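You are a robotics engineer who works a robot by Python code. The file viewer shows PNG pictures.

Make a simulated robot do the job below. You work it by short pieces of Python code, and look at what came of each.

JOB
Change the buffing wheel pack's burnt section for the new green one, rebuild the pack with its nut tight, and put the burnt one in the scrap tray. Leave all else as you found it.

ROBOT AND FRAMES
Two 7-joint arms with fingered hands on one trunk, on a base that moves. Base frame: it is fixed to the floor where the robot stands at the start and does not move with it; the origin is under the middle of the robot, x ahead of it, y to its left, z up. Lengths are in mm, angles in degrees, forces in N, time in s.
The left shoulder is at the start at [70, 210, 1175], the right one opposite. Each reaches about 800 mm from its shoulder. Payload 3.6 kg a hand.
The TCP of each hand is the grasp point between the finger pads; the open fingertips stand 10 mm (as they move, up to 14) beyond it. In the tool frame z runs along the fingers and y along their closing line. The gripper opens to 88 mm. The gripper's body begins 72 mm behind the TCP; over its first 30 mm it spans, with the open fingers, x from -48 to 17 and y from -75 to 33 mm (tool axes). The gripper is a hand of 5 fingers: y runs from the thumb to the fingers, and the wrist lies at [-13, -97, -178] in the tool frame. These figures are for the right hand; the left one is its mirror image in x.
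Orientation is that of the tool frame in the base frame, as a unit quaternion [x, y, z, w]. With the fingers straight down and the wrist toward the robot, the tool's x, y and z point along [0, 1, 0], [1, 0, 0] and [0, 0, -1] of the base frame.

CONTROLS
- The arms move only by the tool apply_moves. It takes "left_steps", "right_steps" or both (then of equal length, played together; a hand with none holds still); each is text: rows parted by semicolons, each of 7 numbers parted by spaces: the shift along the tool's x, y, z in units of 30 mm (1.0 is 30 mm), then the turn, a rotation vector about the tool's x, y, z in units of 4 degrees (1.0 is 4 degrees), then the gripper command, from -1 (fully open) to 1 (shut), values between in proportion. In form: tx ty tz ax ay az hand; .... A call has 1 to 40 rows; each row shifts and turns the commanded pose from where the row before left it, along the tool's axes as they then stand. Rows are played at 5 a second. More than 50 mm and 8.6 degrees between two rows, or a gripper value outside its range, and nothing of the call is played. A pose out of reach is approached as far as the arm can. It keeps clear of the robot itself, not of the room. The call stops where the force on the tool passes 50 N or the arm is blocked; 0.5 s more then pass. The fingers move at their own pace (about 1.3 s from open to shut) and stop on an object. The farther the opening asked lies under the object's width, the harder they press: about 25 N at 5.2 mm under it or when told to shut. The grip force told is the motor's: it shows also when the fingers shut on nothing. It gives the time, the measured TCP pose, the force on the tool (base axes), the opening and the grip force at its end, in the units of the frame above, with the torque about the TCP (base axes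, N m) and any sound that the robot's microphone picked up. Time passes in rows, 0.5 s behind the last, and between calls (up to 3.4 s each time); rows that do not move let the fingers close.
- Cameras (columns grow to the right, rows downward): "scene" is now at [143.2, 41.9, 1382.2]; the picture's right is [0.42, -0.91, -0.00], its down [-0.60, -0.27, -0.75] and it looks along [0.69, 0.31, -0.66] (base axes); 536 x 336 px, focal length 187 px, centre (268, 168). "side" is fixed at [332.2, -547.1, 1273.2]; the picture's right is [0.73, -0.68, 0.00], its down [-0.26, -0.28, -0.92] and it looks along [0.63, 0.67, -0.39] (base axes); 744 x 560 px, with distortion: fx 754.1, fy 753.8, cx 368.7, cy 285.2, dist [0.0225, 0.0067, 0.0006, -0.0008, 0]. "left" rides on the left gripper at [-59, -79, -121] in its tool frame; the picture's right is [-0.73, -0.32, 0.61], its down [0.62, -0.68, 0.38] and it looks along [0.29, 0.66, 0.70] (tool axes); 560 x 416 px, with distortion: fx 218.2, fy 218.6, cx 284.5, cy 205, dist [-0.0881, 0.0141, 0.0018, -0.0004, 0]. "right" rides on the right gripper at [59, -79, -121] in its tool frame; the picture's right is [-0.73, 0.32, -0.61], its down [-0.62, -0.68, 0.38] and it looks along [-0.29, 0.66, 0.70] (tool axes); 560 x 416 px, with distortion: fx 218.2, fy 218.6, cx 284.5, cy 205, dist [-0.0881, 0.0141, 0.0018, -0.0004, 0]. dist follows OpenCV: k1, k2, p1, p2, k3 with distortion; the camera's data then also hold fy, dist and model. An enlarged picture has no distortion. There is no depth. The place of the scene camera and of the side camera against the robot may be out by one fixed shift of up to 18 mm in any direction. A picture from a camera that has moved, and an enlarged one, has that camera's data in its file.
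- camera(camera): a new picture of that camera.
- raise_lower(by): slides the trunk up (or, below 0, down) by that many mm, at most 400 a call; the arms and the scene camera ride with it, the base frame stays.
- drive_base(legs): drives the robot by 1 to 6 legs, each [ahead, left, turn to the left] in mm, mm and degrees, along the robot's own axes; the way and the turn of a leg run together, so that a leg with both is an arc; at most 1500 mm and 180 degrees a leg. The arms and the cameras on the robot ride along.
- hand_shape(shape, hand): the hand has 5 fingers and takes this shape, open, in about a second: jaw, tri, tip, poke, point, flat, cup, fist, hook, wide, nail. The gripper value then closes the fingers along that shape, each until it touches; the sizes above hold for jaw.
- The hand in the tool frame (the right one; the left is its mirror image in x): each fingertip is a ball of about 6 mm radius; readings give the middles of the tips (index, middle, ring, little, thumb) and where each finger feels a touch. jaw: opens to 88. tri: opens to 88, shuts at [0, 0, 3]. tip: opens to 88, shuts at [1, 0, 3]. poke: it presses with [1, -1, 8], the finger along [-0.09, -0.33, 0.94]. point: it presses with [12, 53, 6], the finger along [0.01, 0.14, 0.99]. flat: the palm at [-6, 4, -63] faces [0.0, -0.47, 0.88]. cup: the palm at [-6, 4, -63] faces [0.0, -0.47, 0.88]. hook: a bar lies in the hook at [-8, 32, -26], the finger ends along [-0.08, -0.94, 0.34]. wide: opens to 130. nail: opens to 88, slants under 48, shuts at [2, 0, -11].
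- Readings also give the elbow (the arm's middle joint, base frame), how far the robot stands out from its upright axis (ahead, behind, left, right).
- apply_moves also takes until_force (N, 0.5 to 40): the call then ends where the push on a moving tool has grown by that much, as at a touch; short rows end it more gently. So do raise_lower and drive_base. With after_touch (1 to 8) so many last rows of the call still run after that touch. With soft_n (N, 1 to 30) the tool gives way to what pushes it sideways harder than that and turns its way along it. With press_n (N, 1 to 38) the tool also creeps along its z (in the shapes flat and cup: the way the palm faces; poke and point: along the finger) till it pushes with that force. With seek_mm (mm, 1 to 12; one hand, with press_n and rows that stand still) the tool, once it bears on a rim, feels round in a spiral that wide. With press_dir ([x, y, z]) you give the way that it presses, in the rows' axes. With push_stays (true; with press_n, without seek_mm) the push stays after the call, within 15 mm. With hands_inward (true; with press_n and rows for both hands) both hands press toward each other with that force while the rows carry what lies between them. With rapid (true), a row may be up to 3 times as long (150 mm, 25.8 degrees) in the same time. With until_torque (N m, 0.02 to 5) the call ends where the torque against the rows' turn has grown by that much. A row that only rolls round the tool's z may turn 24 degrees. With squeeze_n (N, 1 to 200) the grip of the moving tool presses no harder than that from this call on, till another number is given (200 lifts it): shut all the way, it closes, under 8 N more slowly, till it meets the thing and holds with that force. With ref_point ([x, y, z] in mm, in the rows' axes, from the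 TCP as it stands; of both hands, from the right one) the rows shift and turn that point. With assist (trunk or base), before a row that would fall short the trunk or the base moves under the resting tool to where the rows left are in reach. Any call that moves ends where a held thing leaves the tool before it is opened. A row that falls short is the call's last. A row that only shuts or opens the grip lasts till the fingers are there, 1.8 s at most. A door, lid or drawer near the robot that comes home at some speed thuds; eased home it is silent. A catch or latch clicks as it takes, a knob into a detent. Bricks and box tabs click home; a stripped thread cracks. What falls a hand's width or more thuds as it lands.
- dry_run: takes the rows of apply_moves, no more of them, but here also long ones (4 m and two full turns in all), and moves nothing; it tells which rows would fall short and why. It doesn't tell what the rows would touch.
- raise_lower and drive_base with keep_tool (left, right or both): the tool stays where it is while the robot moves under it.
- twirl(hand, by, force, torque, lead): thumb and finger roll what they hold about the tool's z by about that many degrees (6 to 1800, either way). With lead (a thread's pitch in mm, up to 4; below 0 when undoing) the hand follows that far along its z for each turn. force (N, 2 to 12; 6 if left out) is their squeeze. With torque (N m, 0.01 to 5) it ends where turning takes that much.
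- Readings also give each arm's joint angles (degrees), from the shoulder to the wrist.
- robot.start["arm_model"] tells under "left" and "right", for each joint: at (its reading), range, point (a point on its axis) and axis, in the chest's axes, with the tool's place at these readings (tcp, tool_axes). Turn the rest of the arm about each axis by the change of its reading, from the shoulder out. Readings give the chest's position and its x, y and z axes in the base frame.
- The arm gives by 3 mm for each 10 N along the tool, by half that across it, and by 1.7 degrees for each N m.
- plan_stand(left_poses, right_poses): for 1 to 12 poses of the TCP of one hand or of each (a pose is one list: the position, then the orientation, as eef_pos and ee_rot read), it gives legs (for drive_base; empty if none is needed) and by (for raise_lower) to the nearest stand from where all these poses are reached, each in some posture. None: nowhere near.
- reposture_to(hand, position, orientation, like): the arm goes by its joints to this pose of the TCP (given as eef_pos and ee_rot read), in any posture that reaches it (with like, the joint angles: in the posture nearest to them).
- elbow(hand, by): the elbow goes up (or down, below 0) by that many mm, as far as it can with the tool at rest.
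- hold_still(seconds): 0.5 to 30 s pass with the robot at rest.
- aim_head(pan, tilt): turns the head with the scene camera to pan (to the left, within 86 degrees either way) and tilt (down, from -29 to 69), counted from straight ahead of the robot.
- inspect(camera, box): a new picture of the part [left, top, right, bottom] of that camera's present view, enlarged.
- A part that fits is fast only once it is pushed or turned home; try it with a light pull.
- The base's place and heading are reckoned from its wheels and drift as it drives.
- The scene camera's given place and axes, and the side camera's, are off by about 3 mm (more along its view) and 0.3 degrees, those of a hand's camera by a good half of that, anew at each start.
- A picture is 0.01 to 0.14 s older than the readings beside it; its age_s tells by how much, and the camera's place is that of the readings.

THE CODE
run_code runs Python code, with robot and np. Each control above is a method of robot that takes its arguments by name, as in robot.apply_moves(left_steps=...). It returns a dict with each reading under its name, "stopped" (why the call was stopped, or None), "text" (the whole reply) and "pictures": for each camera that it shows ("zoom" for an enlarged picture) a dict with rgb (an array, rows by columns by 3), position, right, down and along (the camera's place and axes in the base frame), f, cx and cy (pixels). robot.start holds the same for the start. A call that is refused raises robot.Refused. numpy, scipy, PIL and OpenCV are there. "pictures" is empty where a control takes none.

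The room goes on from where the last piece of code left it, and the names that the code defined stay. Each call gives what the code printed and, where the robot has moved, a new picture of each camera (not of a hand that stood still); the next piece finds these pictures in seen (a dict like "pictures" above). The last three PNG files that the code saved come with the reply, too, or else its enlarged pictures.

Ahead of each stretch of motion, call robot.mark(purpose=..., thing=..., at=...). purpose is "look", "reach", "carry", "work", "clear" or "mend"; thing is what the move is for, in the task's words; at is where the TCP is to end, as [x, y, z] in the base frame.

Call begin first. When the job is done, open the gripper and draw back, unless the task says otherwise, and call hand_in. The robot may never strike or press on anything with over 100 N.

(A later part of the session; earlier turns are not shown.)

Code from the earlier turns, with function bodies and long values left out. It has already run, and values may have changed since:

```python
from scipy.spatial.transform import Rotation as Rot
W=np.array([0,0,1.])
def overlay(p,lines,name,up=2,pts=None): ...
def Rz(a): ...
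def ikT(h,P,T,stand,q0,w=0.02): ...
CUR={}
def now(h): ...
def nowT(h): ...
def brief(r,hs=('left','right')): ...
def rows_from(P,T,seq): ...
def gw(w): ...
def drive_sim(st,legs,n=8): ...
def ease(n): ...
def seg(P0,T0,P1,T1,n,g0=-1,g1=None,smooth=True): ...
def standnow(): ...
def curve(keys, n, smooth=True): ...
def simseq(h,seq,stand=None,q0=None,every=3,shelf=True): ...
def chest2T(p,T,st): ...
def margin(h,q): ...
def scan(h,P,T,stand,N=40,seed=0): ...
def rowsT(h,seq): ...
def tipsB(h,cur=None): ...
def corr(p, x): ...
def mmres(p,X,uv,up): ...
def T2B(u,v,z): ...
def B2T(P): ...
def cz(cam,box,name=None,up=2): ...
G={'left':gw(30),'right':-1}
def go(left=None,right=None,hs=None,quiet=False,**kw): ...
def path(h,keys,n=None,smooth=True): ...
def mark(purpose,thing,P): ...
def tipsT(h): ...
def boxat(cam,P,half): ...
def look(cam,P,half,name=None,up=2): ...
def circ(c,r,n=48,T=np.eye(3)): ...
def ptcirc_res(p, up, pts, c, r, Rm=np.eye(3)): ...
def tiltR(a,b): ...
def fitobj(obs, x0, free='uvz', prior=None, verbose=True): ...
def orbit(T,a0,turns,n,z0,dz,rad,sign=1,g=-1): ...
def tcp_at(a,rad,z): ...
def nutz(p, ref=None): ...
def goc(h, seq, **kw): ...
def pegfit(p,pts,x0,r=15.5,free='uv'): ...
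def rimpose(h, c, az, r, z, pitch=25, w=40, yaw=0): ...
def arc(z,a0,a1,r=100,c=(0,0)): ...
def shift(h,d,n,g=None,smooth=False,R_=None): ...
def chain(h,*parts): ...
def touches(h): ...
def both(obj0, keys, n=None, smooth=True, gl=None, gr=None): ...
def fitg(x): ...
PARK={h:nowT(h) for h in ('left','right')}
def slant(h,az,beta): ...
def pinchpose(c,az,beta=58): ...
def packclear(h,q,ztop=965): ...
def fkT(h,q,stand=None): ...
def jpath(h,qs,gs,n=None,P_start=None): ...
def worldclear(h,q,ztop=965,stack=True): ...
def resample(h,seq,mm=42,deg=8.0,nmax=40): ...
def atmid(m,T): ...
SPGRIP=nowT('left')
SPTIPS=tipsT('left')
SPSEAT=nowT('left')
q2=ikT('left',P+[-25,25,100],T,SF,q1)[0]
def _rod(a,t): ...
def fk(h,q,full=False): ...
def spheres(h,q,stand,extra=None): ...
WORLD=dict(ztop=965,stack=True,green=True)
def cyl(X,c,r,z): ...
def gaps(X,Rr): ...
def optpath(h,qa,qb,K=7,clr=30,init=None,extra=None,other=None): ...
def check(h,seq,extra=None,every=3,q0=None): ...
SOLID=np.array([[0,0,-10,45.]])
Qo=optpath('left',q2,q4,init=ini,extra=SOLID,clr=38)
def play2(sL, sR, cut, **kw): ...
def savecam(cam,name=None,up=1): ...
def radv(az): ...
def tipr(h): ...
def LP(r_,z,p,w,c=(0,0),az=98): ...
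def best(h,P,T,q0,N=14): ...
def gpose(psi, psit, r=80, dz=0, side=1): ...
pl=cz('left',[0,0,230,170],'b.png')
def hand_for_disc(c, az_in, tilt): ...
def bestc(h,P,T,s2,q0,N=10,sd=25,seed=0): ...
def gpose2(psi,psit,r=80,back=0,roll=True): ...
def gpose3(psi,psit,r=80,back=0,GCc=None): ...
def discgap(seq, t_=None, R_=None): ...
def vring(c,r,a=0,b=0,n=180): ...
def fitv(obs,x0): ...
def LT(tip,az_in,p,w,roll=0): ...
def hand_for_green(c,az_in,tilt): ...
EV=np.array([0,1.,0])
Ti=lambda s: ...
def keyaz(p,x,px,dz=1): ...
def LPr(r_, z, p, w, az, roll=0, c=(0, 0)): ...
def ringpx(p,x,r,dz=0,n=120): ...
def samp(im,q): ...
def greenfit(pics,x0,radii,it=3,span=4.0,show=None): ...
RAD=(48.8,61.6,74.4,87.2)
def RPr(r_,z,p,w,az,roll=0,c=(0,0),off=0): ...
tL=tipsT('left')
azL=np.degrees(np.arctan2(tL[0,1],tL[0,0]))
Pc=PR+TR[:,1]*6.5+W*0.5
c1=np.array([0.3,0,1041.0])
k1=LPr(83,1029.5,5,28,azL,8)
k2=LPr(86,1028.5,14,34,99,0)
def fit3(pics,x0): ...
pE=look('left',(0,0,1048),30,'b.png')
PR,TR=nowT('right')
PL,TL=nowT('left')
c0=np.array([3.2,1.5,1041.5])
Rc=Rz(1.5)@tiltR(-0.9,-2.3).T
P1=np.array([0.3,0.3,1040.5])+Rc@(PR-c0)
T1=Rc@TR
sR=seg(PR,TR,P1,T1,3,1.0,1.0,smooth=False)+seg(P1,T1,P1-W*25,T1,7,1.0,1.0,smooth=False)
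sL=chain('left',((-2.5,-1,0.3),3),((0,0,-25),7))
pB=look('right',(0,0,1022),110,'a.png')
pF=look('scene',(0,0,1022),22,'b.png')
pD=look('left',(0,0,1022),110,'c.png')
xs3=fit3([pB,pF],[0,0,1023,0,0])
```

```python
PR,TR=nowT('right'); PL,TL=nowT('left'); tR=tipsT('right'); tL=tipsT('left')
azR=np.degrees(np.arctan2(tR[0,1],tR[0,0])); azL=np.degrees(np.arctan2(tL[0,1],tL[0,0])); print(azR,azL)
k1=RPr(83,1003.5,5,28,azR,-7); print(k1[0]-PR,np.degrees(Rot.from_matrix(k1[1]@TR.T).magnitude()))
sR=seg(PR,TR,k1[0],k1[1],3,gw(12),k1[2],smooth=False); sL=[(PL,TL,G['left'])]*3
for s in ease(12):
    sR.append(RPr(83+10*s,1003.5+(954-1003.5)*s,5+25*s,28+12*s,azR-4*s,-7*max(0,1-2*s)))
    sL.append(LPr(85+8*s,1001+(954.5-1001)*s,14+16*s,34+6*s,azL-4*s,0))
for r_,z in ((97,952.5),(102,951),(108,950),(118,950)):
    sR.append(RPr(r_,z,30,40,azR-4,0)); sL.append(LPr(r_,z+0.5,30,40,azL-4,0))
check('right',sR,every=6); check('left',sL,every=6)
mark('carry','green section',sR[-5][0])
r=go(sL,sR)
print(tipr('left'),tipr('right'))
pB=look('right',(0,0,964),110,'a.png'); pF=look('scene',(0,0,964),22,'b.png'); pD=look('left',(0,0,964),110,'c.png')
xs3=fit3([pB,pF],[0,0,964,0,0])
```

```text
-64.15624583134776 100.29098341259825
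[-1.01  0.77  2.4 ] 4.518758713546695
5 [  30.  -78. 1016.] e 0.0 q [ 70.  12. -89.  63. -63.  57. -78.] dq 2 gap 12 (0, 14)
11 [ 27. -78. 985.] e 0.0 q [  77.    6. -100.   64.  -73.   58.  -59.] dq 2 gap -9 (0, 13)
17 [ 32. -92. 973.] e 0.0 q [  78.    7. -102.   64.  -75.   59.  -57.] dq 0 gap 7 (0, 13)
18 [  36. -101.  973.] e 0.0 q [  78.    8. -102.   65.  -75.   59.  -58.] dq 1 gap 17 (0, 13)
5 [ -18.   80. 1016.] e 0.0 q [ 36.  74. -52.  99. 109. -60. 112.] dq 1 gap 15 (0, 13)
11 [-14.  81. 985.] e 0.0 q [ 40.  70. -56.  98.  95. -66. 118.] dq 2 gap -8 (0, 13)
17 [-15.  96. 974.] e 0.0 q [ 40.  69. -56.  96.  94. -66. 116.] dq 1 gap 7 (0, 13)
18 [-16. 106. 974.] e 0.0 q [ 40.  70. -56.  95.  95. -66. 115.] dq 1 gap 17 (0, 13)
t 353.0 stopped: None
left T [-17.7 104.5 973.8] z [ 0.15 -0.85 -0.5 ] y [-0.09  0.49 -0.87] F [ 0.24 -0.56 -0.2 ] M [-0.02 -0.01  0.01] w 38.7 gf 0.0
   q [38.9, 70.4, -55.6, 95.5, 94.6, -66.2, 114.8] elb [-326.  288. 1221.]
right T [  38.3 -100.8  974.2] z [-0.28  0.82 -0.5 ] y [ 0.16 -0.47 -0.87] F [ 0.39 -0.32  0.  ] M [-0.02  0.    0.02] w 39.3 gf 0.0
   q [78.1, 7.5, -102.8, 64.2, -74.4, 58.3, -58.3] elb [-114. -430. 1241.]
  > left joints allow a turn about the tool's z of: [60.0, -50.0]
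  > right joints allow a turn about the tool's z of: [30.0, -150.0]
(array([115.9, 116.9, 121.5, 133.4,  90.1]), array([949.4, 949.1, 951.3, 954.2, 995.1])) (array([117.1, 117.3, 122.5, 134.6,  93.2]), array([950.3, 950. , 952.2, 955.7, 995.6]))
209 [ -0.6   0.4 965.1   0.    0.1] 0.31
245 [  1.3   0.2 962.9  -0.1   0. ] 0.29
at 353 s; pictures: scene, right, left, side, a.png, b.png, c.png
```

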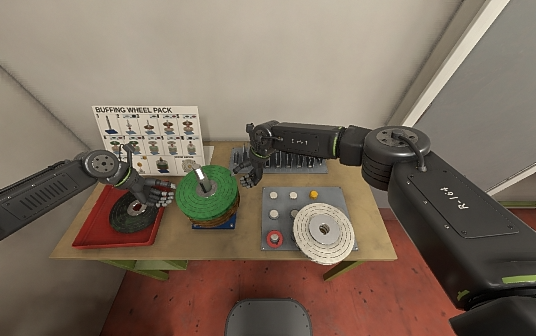

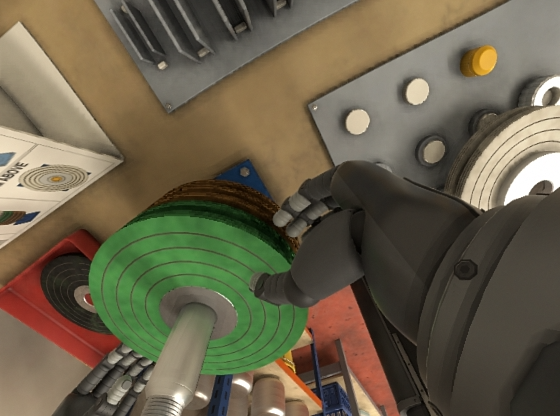

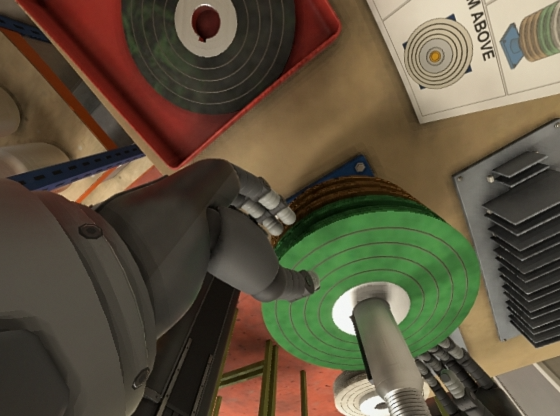

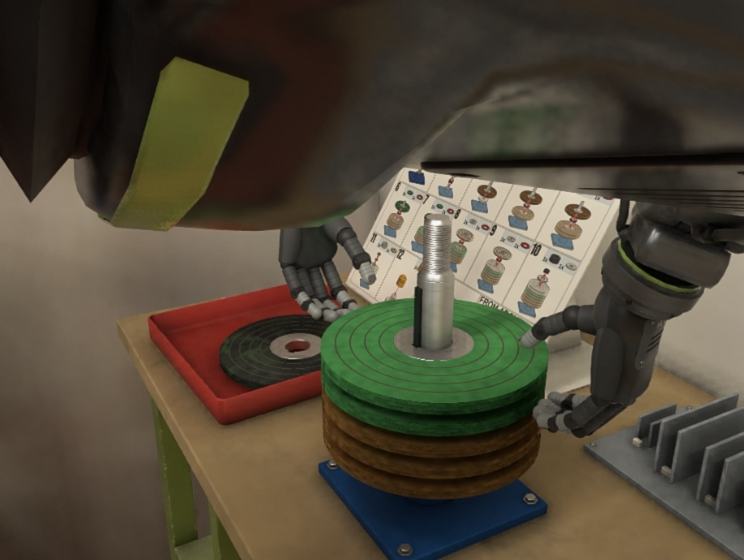

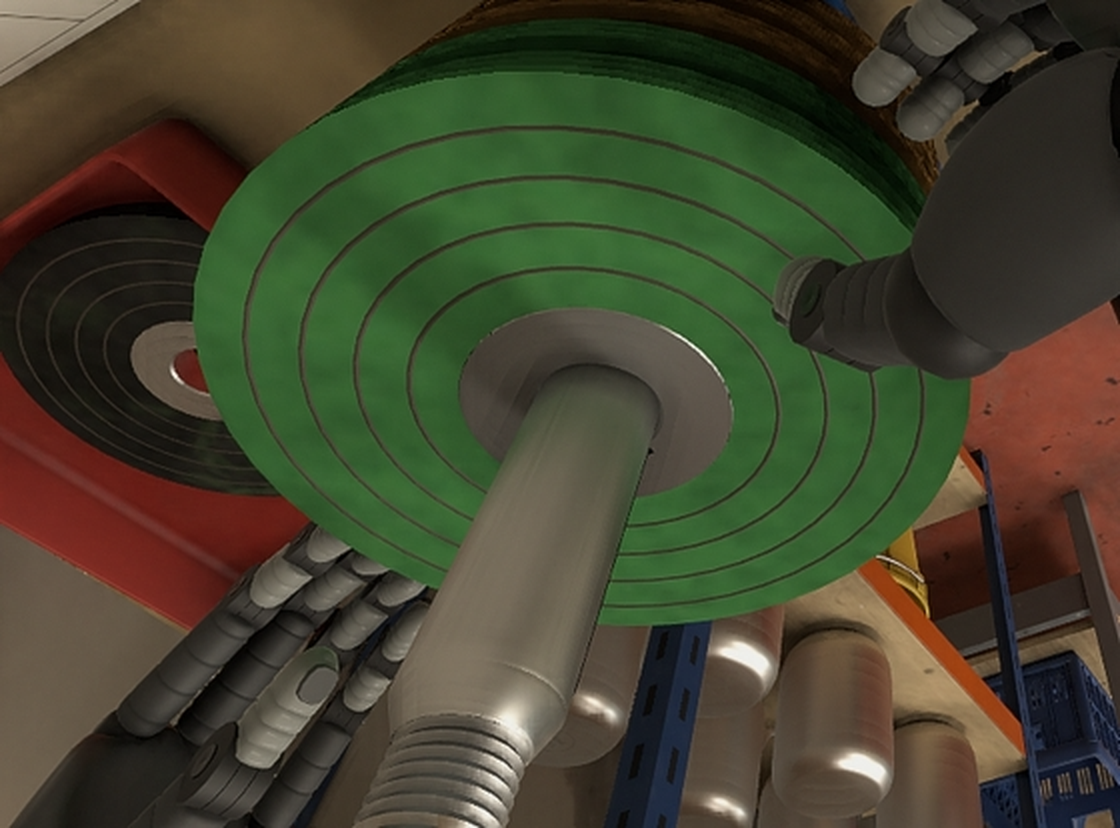

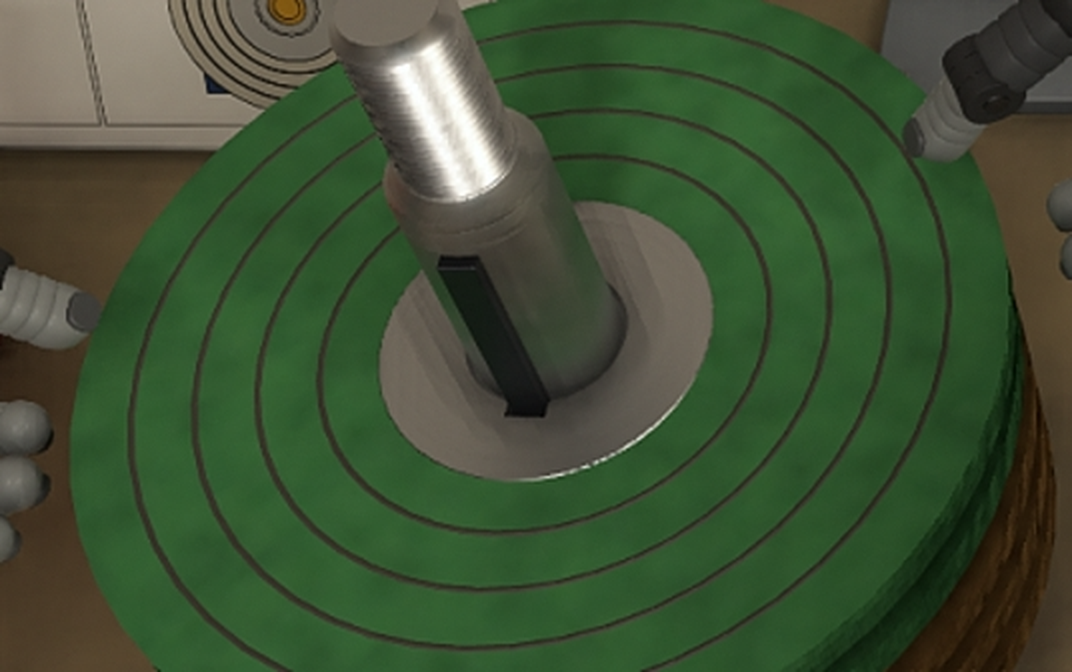

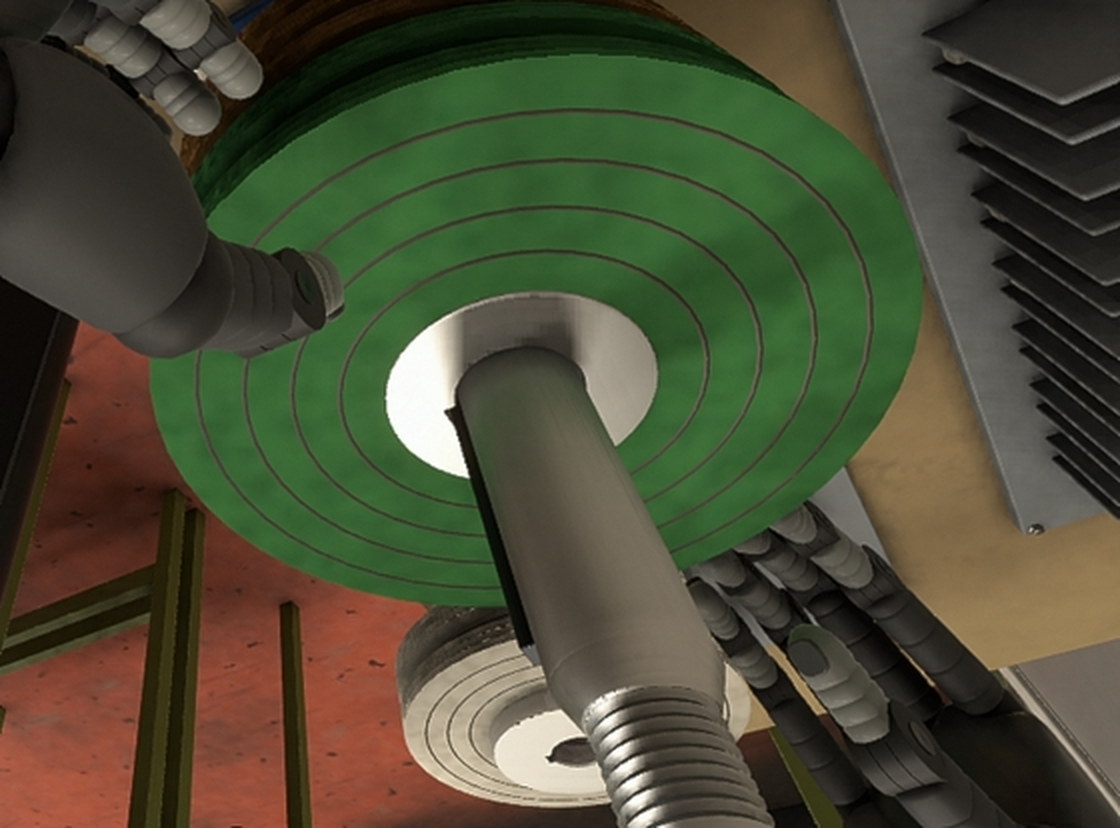

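```python
import linecache
WORLD.update(ztop=965,green=False,stack=True)
st=standnow(); qL=np.array(CUR['left_joint angles'],float)
Ps,Ts=SPSEAT; PL,TL=nowT('left')
qh=ikT('left',Ps+[0,1,16],Ts,st,q2)[0]
qa=ikT('left',PL+[-12,35,28],TL,st,qL)[0]
Qn=optpath('left',qa,q2,init=Qo[::-1][1:-1],extra=SOLID,clr=38); print(np.round(Qn))
sJ,_=jpath('left',[qL,*Qn,qh],[G['left']]+list(np.linspace(G['left'],gw(62),9))+[gw(62)]); 
sJ[-1]=(Ps+[0,1,16],Ts,gw(62))
sL=resample('left',sJ,mm=45,deg=8.4,nmax=60); print(len(sJ),len(sL))
check('left',sL,every=3)
PR,TR=nowT('right'); Pk,Tk=PARK['right']; out=Rz(-4)@EV
PRw=Pk-out*38
sR=path('right',[(PR+[4,-40,14],TR,gw(42)),([-40,-380,990],Rz(4)@Tk,gw(42)),(PRw+[4,-16,65],Tk,gw(42)),(PRw,Tk,gw(42))],n=26)
check('right',sR,every=4)
t=robot.dry_run(left_steps=rowsT('left',sL[:40]))['text']; print(t[:200]); t=robot.dry_run(right_steps=rowsT('right',sR))['text']; print(t[:200])
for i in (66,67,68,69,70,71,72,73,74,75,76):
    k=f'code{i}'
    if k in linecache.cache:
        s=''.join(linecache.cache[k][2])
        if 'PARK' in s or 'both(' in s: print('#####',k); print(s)
```

```text
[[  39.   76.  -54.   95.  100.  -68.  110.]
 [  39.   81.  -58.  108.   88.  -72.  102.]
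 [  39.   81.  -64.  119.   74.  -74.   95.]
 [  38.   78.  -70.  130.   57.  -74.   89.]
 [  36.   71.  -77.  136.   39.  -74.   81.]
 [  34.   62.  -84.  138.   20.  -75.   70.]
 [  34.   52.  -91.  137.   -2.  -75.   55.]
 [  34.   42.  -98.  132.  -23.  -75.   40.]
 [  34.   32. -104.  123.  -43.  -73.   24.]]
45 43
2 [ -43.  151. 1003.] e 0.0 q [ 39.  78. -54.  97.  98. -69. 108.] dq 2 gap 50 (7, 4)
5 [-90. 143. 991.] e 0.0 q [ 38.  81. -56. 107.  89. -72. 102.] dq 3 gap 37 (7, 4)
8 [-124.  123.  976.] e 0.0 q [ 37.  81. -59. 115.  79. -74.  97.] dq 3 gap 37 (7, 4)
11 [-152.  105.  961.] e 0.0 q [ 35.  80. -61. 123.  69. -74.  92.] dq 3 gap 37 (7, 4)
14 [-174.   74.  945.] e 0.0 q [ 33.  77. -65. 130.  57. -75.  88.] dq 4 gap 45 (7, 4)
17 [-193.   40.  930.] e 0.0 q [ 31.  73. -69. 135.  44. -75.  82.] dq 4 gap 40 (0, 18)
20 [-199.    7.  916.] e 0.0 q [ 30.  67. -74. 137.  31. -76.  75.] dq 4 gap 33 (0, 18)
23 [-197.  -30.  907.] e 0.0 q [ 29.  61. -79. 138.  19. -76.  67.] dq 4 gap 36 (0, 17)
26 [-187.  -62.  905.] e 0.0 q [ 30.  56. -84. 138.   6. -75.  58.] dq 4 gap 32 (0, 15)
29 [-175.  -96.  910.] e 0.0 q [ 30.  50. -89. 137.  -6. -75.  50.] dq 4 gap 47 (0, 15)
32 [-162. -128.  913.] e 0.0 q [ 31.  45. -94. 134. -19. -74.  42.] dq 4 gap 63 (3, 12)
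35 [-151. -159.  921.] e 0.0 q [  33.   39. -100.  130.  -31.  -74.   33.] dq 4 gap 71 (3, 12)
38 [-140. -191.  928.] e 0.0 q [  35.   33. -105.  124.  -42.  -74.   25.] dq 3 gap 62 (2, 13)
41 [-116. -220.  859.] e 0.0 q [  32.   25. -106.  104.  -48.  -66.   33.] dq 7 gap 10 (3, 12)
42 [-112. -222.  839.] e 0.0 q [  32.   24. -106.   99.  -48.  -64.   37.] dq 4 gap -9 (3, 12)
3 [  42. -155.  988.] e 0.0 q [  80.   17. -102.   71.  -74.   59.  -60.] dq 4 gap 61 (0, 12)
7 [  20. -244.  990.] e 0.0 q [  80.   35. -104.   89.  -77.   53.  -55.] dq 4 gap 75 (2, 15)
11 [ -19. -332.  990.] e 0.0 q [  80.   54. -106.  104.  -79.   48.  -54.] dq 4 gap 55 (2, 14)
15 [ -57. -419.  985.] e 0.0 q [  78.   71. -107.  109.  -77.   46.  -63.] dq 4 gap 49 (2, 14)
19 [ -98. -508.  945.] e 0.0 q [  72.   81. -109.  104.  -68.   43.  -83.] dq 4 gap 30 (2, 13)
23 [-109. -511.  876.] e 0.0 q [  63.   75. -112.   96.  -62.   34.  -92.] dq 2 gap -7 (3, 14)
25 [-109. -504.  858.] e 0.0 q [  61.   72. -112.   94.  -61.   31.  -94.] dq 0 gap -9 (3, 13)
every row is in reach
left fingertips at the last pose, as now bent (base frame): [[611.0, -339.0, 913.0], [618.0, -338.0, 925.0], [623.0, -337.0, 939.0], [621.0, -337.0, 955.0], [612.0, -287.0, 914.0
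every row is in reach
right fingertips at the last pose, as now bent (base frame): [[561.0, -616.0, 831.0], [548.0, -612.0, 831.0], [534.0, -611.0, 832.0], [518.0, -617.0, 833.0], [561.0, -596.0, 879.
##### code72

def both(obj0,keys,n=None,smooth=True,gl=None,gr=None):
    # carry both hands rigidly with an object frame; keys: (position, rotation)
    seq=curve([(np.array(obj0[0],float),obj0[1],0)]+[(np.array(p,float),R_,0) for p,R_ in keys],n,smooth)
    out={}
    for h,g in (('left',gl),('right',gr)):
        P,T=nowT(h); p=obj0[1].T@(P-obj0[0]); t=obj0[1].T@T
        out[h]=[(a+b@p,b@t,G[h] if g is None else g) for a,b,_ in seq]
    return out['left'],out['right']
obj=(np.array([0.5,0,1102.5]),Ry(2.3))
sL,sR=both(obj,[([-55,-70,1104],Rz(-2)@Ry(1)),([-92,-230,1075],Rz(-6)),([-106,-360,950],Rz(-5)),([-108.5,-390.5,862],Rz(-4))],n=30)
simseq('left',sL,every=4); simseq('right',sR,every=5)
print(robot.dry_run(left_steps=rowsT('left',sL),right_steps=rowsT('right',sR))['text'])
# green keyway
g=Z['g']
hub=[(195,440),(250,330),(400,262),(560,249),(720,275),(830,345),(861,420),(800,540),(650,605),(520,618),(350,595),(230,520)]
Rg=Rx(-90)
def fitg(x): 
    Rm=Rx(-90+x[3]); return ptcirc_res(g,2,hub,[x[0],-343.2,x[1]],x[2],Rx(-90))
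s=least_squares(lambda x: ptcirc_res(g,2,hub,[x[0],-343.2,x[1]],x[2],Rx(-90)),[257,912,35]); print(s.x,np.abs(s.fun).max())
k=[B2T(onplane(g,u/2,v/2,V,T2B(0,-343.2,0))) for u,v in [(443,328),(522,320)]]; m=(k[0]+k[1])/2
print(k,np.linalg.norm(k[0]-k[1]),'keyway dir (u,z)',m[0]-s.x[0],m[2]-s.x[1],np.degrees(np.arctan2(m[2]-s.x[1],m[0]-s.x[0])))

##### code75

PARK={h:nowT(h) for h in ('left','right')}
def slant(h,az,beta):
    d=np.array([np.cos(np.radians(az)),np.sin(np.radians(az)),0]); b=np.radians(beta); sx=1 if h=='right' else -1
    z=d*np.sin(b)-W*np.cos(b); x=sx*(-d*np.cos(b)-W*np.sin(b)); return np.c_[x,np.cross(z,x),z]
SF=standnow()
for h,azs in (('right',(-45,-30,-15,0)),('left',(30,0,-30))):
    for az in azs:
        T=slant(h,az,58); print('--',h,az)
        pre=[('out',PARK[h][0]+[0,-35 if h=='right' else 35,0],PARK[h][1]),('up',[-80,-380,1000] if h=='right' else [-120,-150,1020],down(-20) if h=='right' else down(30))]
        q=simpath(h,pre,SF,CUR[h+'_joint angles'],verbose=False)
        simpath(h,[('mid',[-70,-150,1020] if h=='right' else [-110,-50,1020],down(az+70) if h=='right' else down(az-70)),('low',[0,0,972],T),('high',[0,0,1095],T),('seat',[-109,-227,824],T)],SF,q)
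at 353 s; pictures: scene, side
```

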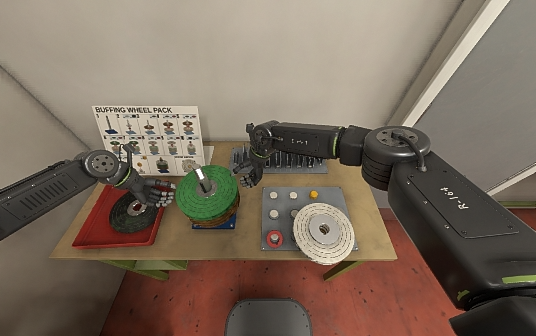

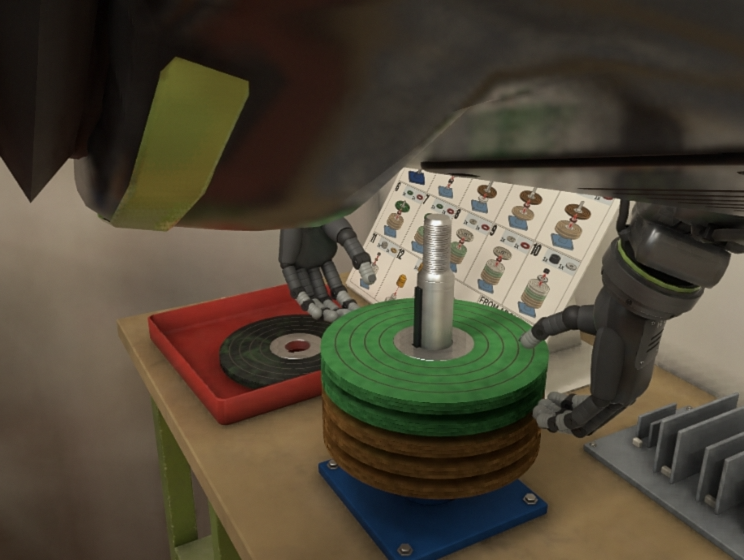

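```python
sR2=sR+[sR[-1]]*(len(sL)-len(sR))
mark('reach','red spacer',Ps+[0,1,16])
r=play2(sL,sR2,3)
print(tipsT('left')); print(tipsT('right'))
Bp=look('left',[-109,-227,825],60,'a.png'); S_=look('scene',[-109,-227,825],22,'b.png')
```

```text
t 354.1 stopped: None
left T [ -43.4  151.  1004.5] z [ 0.1  -0.83 -0.54] y [-0.05  0.54 -0.84] F [-0.12 -0.34 -0.9 ] M [0.01 0.01 0.02] w 39.9 gf 0.1
   q [38.2, 78.8, -53.5, 97.8, 98.4, -69.0, 107.5] elb [-347.  300. 1255.]
right T [  41.1 -134.9  984.9] z [-0.28  0.82 -0.5 ] y [ 0.16 -0.47 -0.87] F [-0.36  0.22 -0.1 ] M [0.   0.02 0.01] w 40.7 gf 0.2
   q [79.6, 13.4, -102.4, 69.5, -74.2, 59.2, -58.8] elb [-113. -458. 1248.]
  > left joints allow a turn about the tool's z of: [50.0, -20.0]
  > right joints allow a turn about the tool's z of: [30.0, -160.0]
t 363.6 stopped: None
left T [-112.1 -220.8  836.9] z [ 0.83  0.2  -0.52] y [ 0.28 -0.96  0.08] F [-0.39 -0.1  -0.9 ] M [ 0.01 -0.03  0.04] w 60.2 gf 0.1
   q [23.3, 25.8, -94.9, 100.3, -52.2, -58.2, 30.1] elb [-301.  113. 1041.]
right T [-112.  -504.5  857.6] z [ 0.08  0.91 -0.41] y [ 0.   -0.41 -0.91] F [0.44 0.73 0.4 ] M [-0.    0.01  0.02] w 40.8 gf 0.0
   q [63.6, 72.6, -115.2, 95.3, -61.2, 30.0, -92.3] elb [-311. -700. 1244.]
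  > left joints allow a turn about the tool's z of: [130.0, -90.0]
  > right joints allow a turn about the tool's z of: [70.0, -20.0]
[[-101.68 -256.18  833.75]
 [ -94.69 -253.12  846.91]
 [ -90.33 -251.39  859.78]
 [ -92.99 -251.91  875.6 ]
 [-121.1  -185.13  832.59]]
[[-106.58 -511.43  833.12]
 [-120.97 -512.9   831.52]
 [-135.39 -513.61  832.32]
 [-147.67 -523.44  834.04]
 [-111.95 -491.45  881.23]]
at 364 s; pictures: scene, right, left, side, a.png, b.png
```

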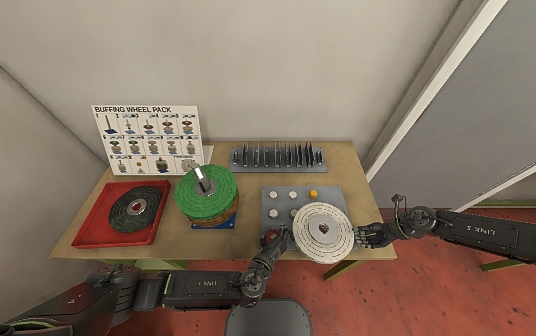

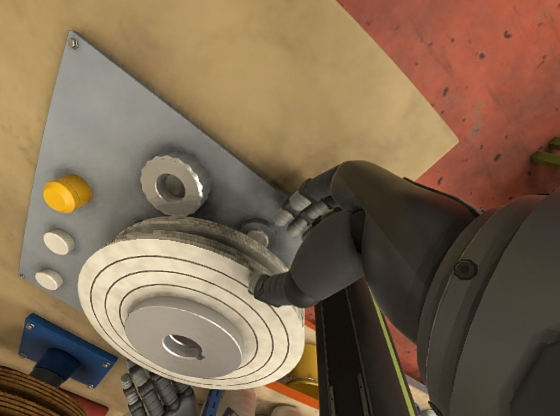

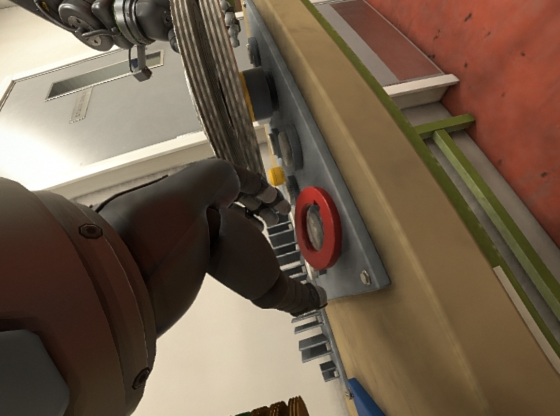

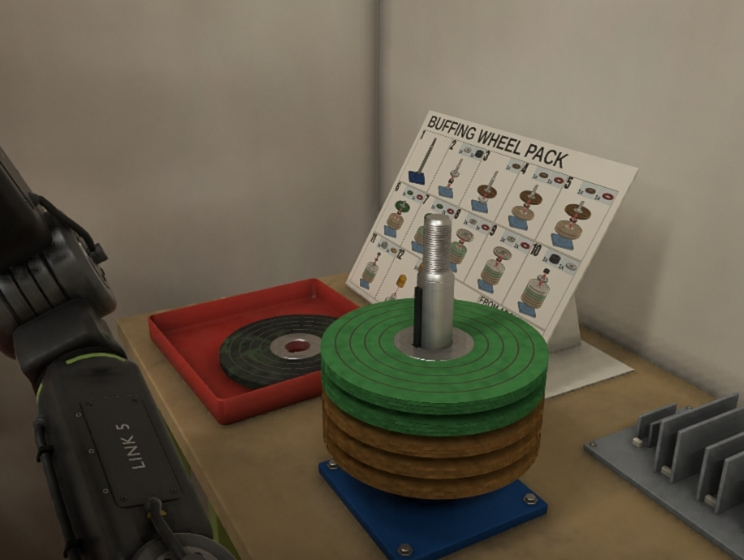

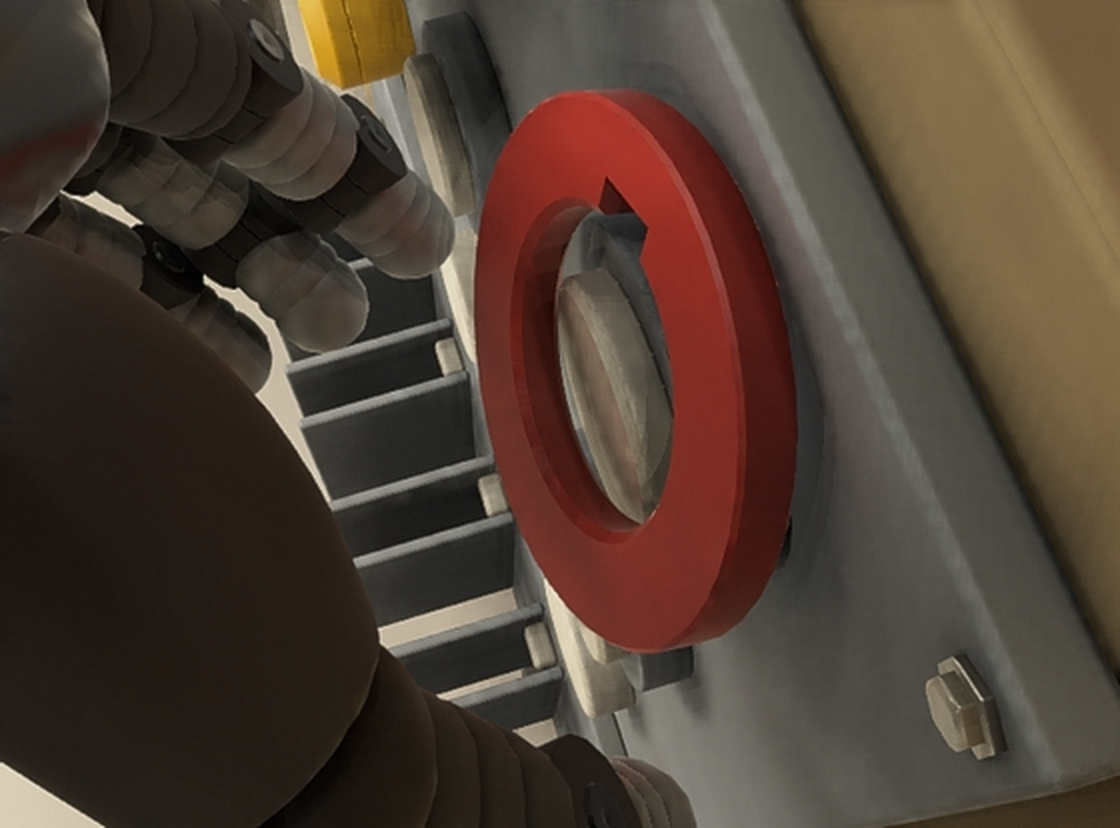

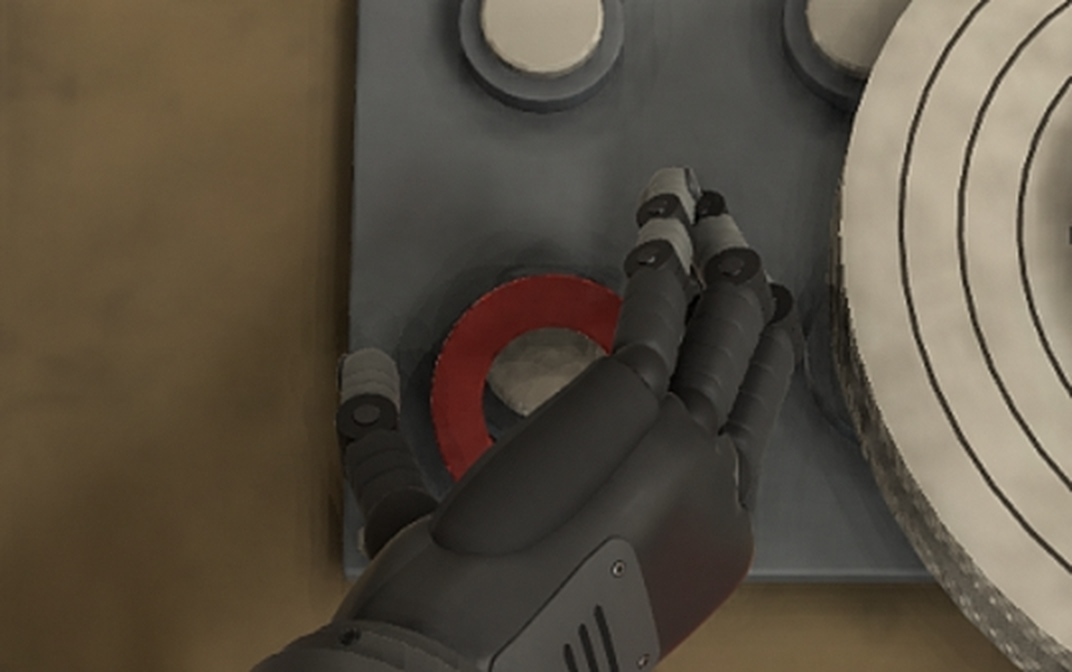

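```python
outS=[(560,95),(520,122),(490,190),(475,290),(483,410),(520,530),(580,620),(645,652),(700,620),(735,530),(745,420),(728,290),(690,180),(640,115),(595,93)]
inS=[(570,200),(535,225),(513,300),(520,400),(560,495),(615,543),(655,520),(673,440),(668,340),(650,275)]
botS=[(690,120),(740,200),(780,310),(795,420),(785,530),(755,605)]
scO=[(432,400),(440,355),(470,312),(520,282),(570,276),(615,293),(440,455)]
scI=[(484,395),(495,360),(525,335),(565,328),(600,342),(490,435)]
for x0 in ([-113,-227,824,0,-18],[-113,-227,824,10,10]):
    xsp=fitobj([(Bp,2,outS,26,0),(Bp,2,inS,17.5,0),(Bp,2,botS,26,-6)],x0,'uvzab')
xsp=fitobj([(Bp,2,outS,26,0),(Bp,2,inS,17.5,0),(Bp,2,botS,26,-6)],[-113,-227,824,0,-18],'uvzab')
x2=fitobj([(S_,2,scO,26,0),(S_,2,scI,17.3,0)],xsp,'uv')
print(keyaz(Bp,xsp,(608,178),0),keyaz(Bp,xsp,(648,232),0))
Bz=look('left',[-109,-227,820],45,'a.png')
Rm=tiltR(xsp[3],xsp[4])
overlay(Bp,[circ(xsp[:3],26,48,Rm),circ(xsp[:3]-6*Rm[:,2],26,48,Rm),circ((-109.2,-227.4,821),15.5),circ((-109.2,-227.4,817),21.3),circ((-109.2,-227.4,809),21.3)],'b.png')
```

```text
fit [-126.9  -225.25  823.23    2.75  -19.73] rms 0.66
fit [-129.39 -224.04  820.34   19.63   32.1 ] rms 1.05
fit [-126.9  -225.25  823.23    2.75  -19.73] rms 0.66
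fit [-120.22 -229.57  823.23    2.75  -19.73] rms 1.56
(-140.6, 19.4) (-165.2, 19.0)
at 364 s; pictures: a.png, b.png
```

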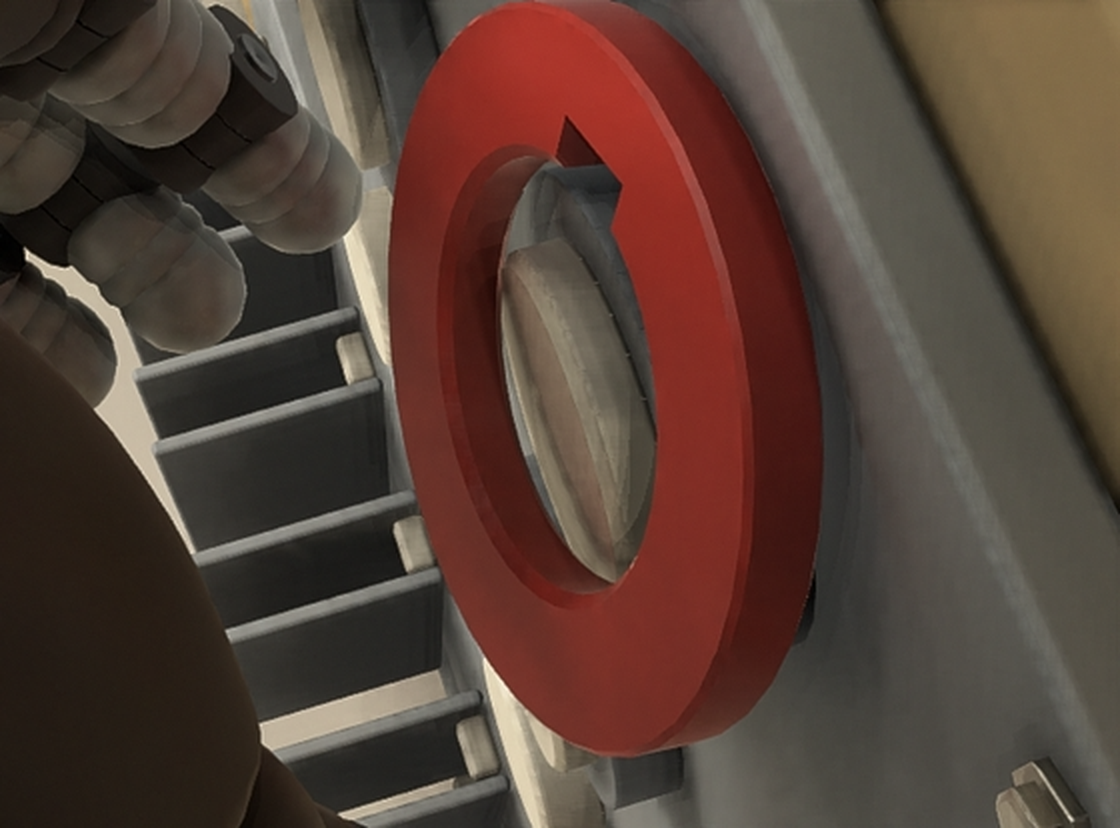

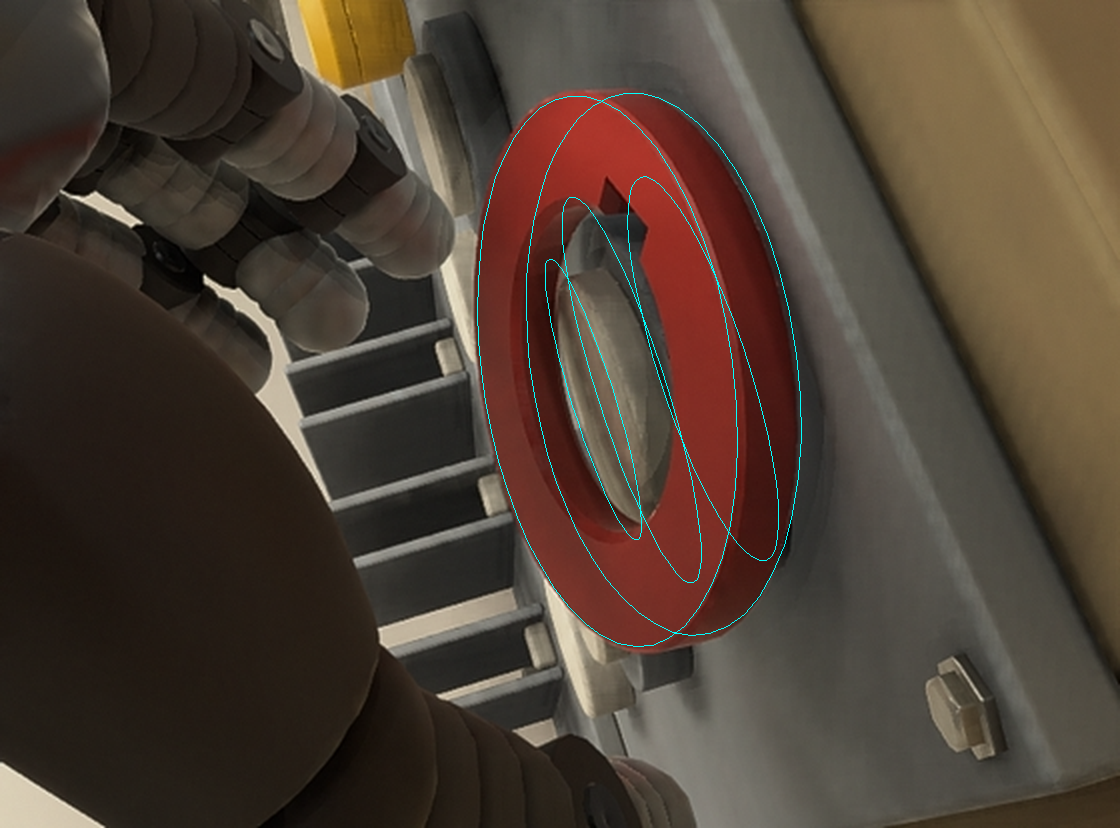

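```python
st=standnow(); qL=np.array(CUR['left_joint angles'],float)
Rr_=tiltR(2.75,-19.7); cs=np.array([-123.5,-226.1,820.4]); T0=SPGRIP[1]
OFF=T0.T@((SPTIPS[0]+SPTIPS[4])/2-SPGRIP[0]); print(OFF)
def sp_pose(c,Rm,d): T=Rm@Rz(d)@T0; return np.array(c,float)-T@OFF,T
def info(P,T,q0):
    q,e1,e2,pts=ikT('left',P,T,st,q0); X,Rr,_,_=spheres('left',q,st); g=gaps(X,Rr)
    return q,(np.round(q),round(e1,1),'m',round(margin('left',q)),'elb',np.round(pts[3]),'wr',np.round(pts[5]),'upr',int(g[7].min()),'stack',int(g[2].min()),'spindle',int(g[1].min()),'pack',int(g[0,:11].min()))
for d in (0,10,18,27):
    q,s=info(*sp_pose(cs,Rr_,d),qL); print('grasp',d,*s)
    for z in (1095,968):
        q,s=info(*sp_pose((0,0,z),np.eye(3),d-27),q); print('    place',z,*s)
```

```text
[-0.85  0.7   2.4 ]
grasp 0 [  21.   18. -103.   82.  -77.  -70.   42.] 0.0 m 11 elb [-312.   73. 1024.] wr [-317. -169.  858.] upr 251 stack 14 spindle 201 pack 165
    place 1095 [ 56.  81. -77. 124. -56.  12.  62.] 0.0 m 20 elb [-347.  304. 1271.] wr [-124.  131. 1193.] upr 46 stack 326 spindle 18 pack 126
    place 968 [ 19.  67. -52. 109. -43.  14.  29.] 0.0 m 35 elb [-350.  279. 1180.] wr [-124.  131. 1066.] upr 58 stack 266 spindle 5 pack 34
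grasp 10 [  18.   13. -100.   77.  -76.  -77.   44.] 0.0 m 4 elb [-324.   46. 1015.] wr [-324. -199.  854.] upr 272 stack 11 spindle 207 pack 176
    place 1095 [ 109.   78. -136.  129.  -23.   -8.   36.] 0.0 m 11 elb [-328.  301. 1315.] wr [-145.  107. 1193.] upr 65 stack 326 spindle 18 pack 126
    place 968 [  85.   65. -135.  114.  -78.  -25.   84.] 0.0 m 12 elb [-267.  274. 1274.] wr [-145.  107. 1066.] upr 131 stack 266 spindle 5 pack 35
grasp 18 [ 13.   9. -94.  73. -78. -80.  45.] 0.0 m 1 elb [-344.   24. 1007.] wr [-326. -224.  852.] upr 287 stack 8 spindle 212 pack 193
    place 1095 [ 68.  80. -93. 134.   4. -21.   7.] 0.0 m 10 elb [-338.  302. 1276.] wr [-158.   86. 1193.] upr 55 stack 328 spindle 18 pack 126
    place 968 [ 31.  69. -72. 118. -37. -16.  31.] 0.0 m 26 elb [-335.  281. 1195.] wr [-158.   86. 1066.] upr 68 stack 267 spindle 5 pack 34
grasp 27 [  6.   3. -82.  67. -85. -80.  47.] 0.0 m 1 elb [-376.   -6. 1001.] wr [-325. -253.  851.] upr 293 stack 5 spindle 219 pack 221
    place 1095 [ 50.  77. -74. 137.   2. -35.   8.] 0.0 m 7 elb [-333.  297. 1250.] wr [-170.   60. 1193.] upr 62 stack 330 spindle 18 pack 126
    place 968 [ 28.  66. -71. 121. -30. -29.  25.] 0.0 m 23 elb [-333.  275. 1181.] wr [-170.   60. 1066.] upr 74 stack 265 spindle 5 pack 35
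at 364 s; pictures: none, as the robot has not moved
```

```python
Rg_=tiltR(2.75*0.8,-19.7*0.8); DEL=4
Pg,Tg=sp_pose(cs+[0,0,0.6],Rg_,DEL)
PL,TL=nowT('left')
sL=path('left',[(Pg+[1,0,11],Rot.from_rotvec(Rot.from_matrix(Tg@TL.T).as_rotvec()*0.85).as_matrix()@TL,gw(66)),(Pg,Tg,gw(63))],n=8)
check('left',sL,every=4)
t=robot.dry_run(left_steps=rowsT('left',sL))['text']; print(t[:60]); assert t.startswith('every')
mark('reach','red spacer',Pg)
r=go(left=sL,until_force=4)
tp=tipsT('left'); print(tp[[0,1,4]],(tp[0]+tp[4])/2)
Bp=look('left',[-118,-227,822],60,'a.png'); S_=look('scene',[-118,-227,822],22,'b.png')
Rm=tiltR(xsp[3],xsp[4]); c_=cs+3*Rm[:,2]
overlay(Bp,[circ(c_,26,48,Rm),circ(c_-6*Rm[:,2],26,48,Rm)],'a.png',pts=[T2B(*x) for x in tp])
```

```text
3 [-121. -225.  836.] e 0.0 q [ 20.  22. -97.  94. -63. -64.  34.] dq 3 gap -9 (3, 12)
7 [-126. -226.  822.] e 0.0 q [ 18.  18. -99.  84. -74. -69.  40.] dq 1 gap -16 (3, 19)
every row is in reach
left fingertips at the last pose, as n
t 365.9 stopped: None
left T [-123.9 -224.7  822.5] z [ 0.92  0.27 -0.28] y [ 0.32 -0.94  0.14] F [-0.36  0.22 -1.2 ] M [0.02 0.   0.  ] w 62.5 gf 0.0
   q [17.6, 18.5, -97.5, 84.4, -75.1, -68.0, 40.4] elb [-325.   72. 1022.]
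  > left joints allow a turn about the tool's z of: [100.0, -50.0]
[[-110.46 -261.21  822.82]
 [-107.19 -258.05  835.75]
 [-134.6  -189.06  815.85]] [-122.53 -225.14  819.34]
at 366 s; pictures: scene, left, side, b.png, a.png
```

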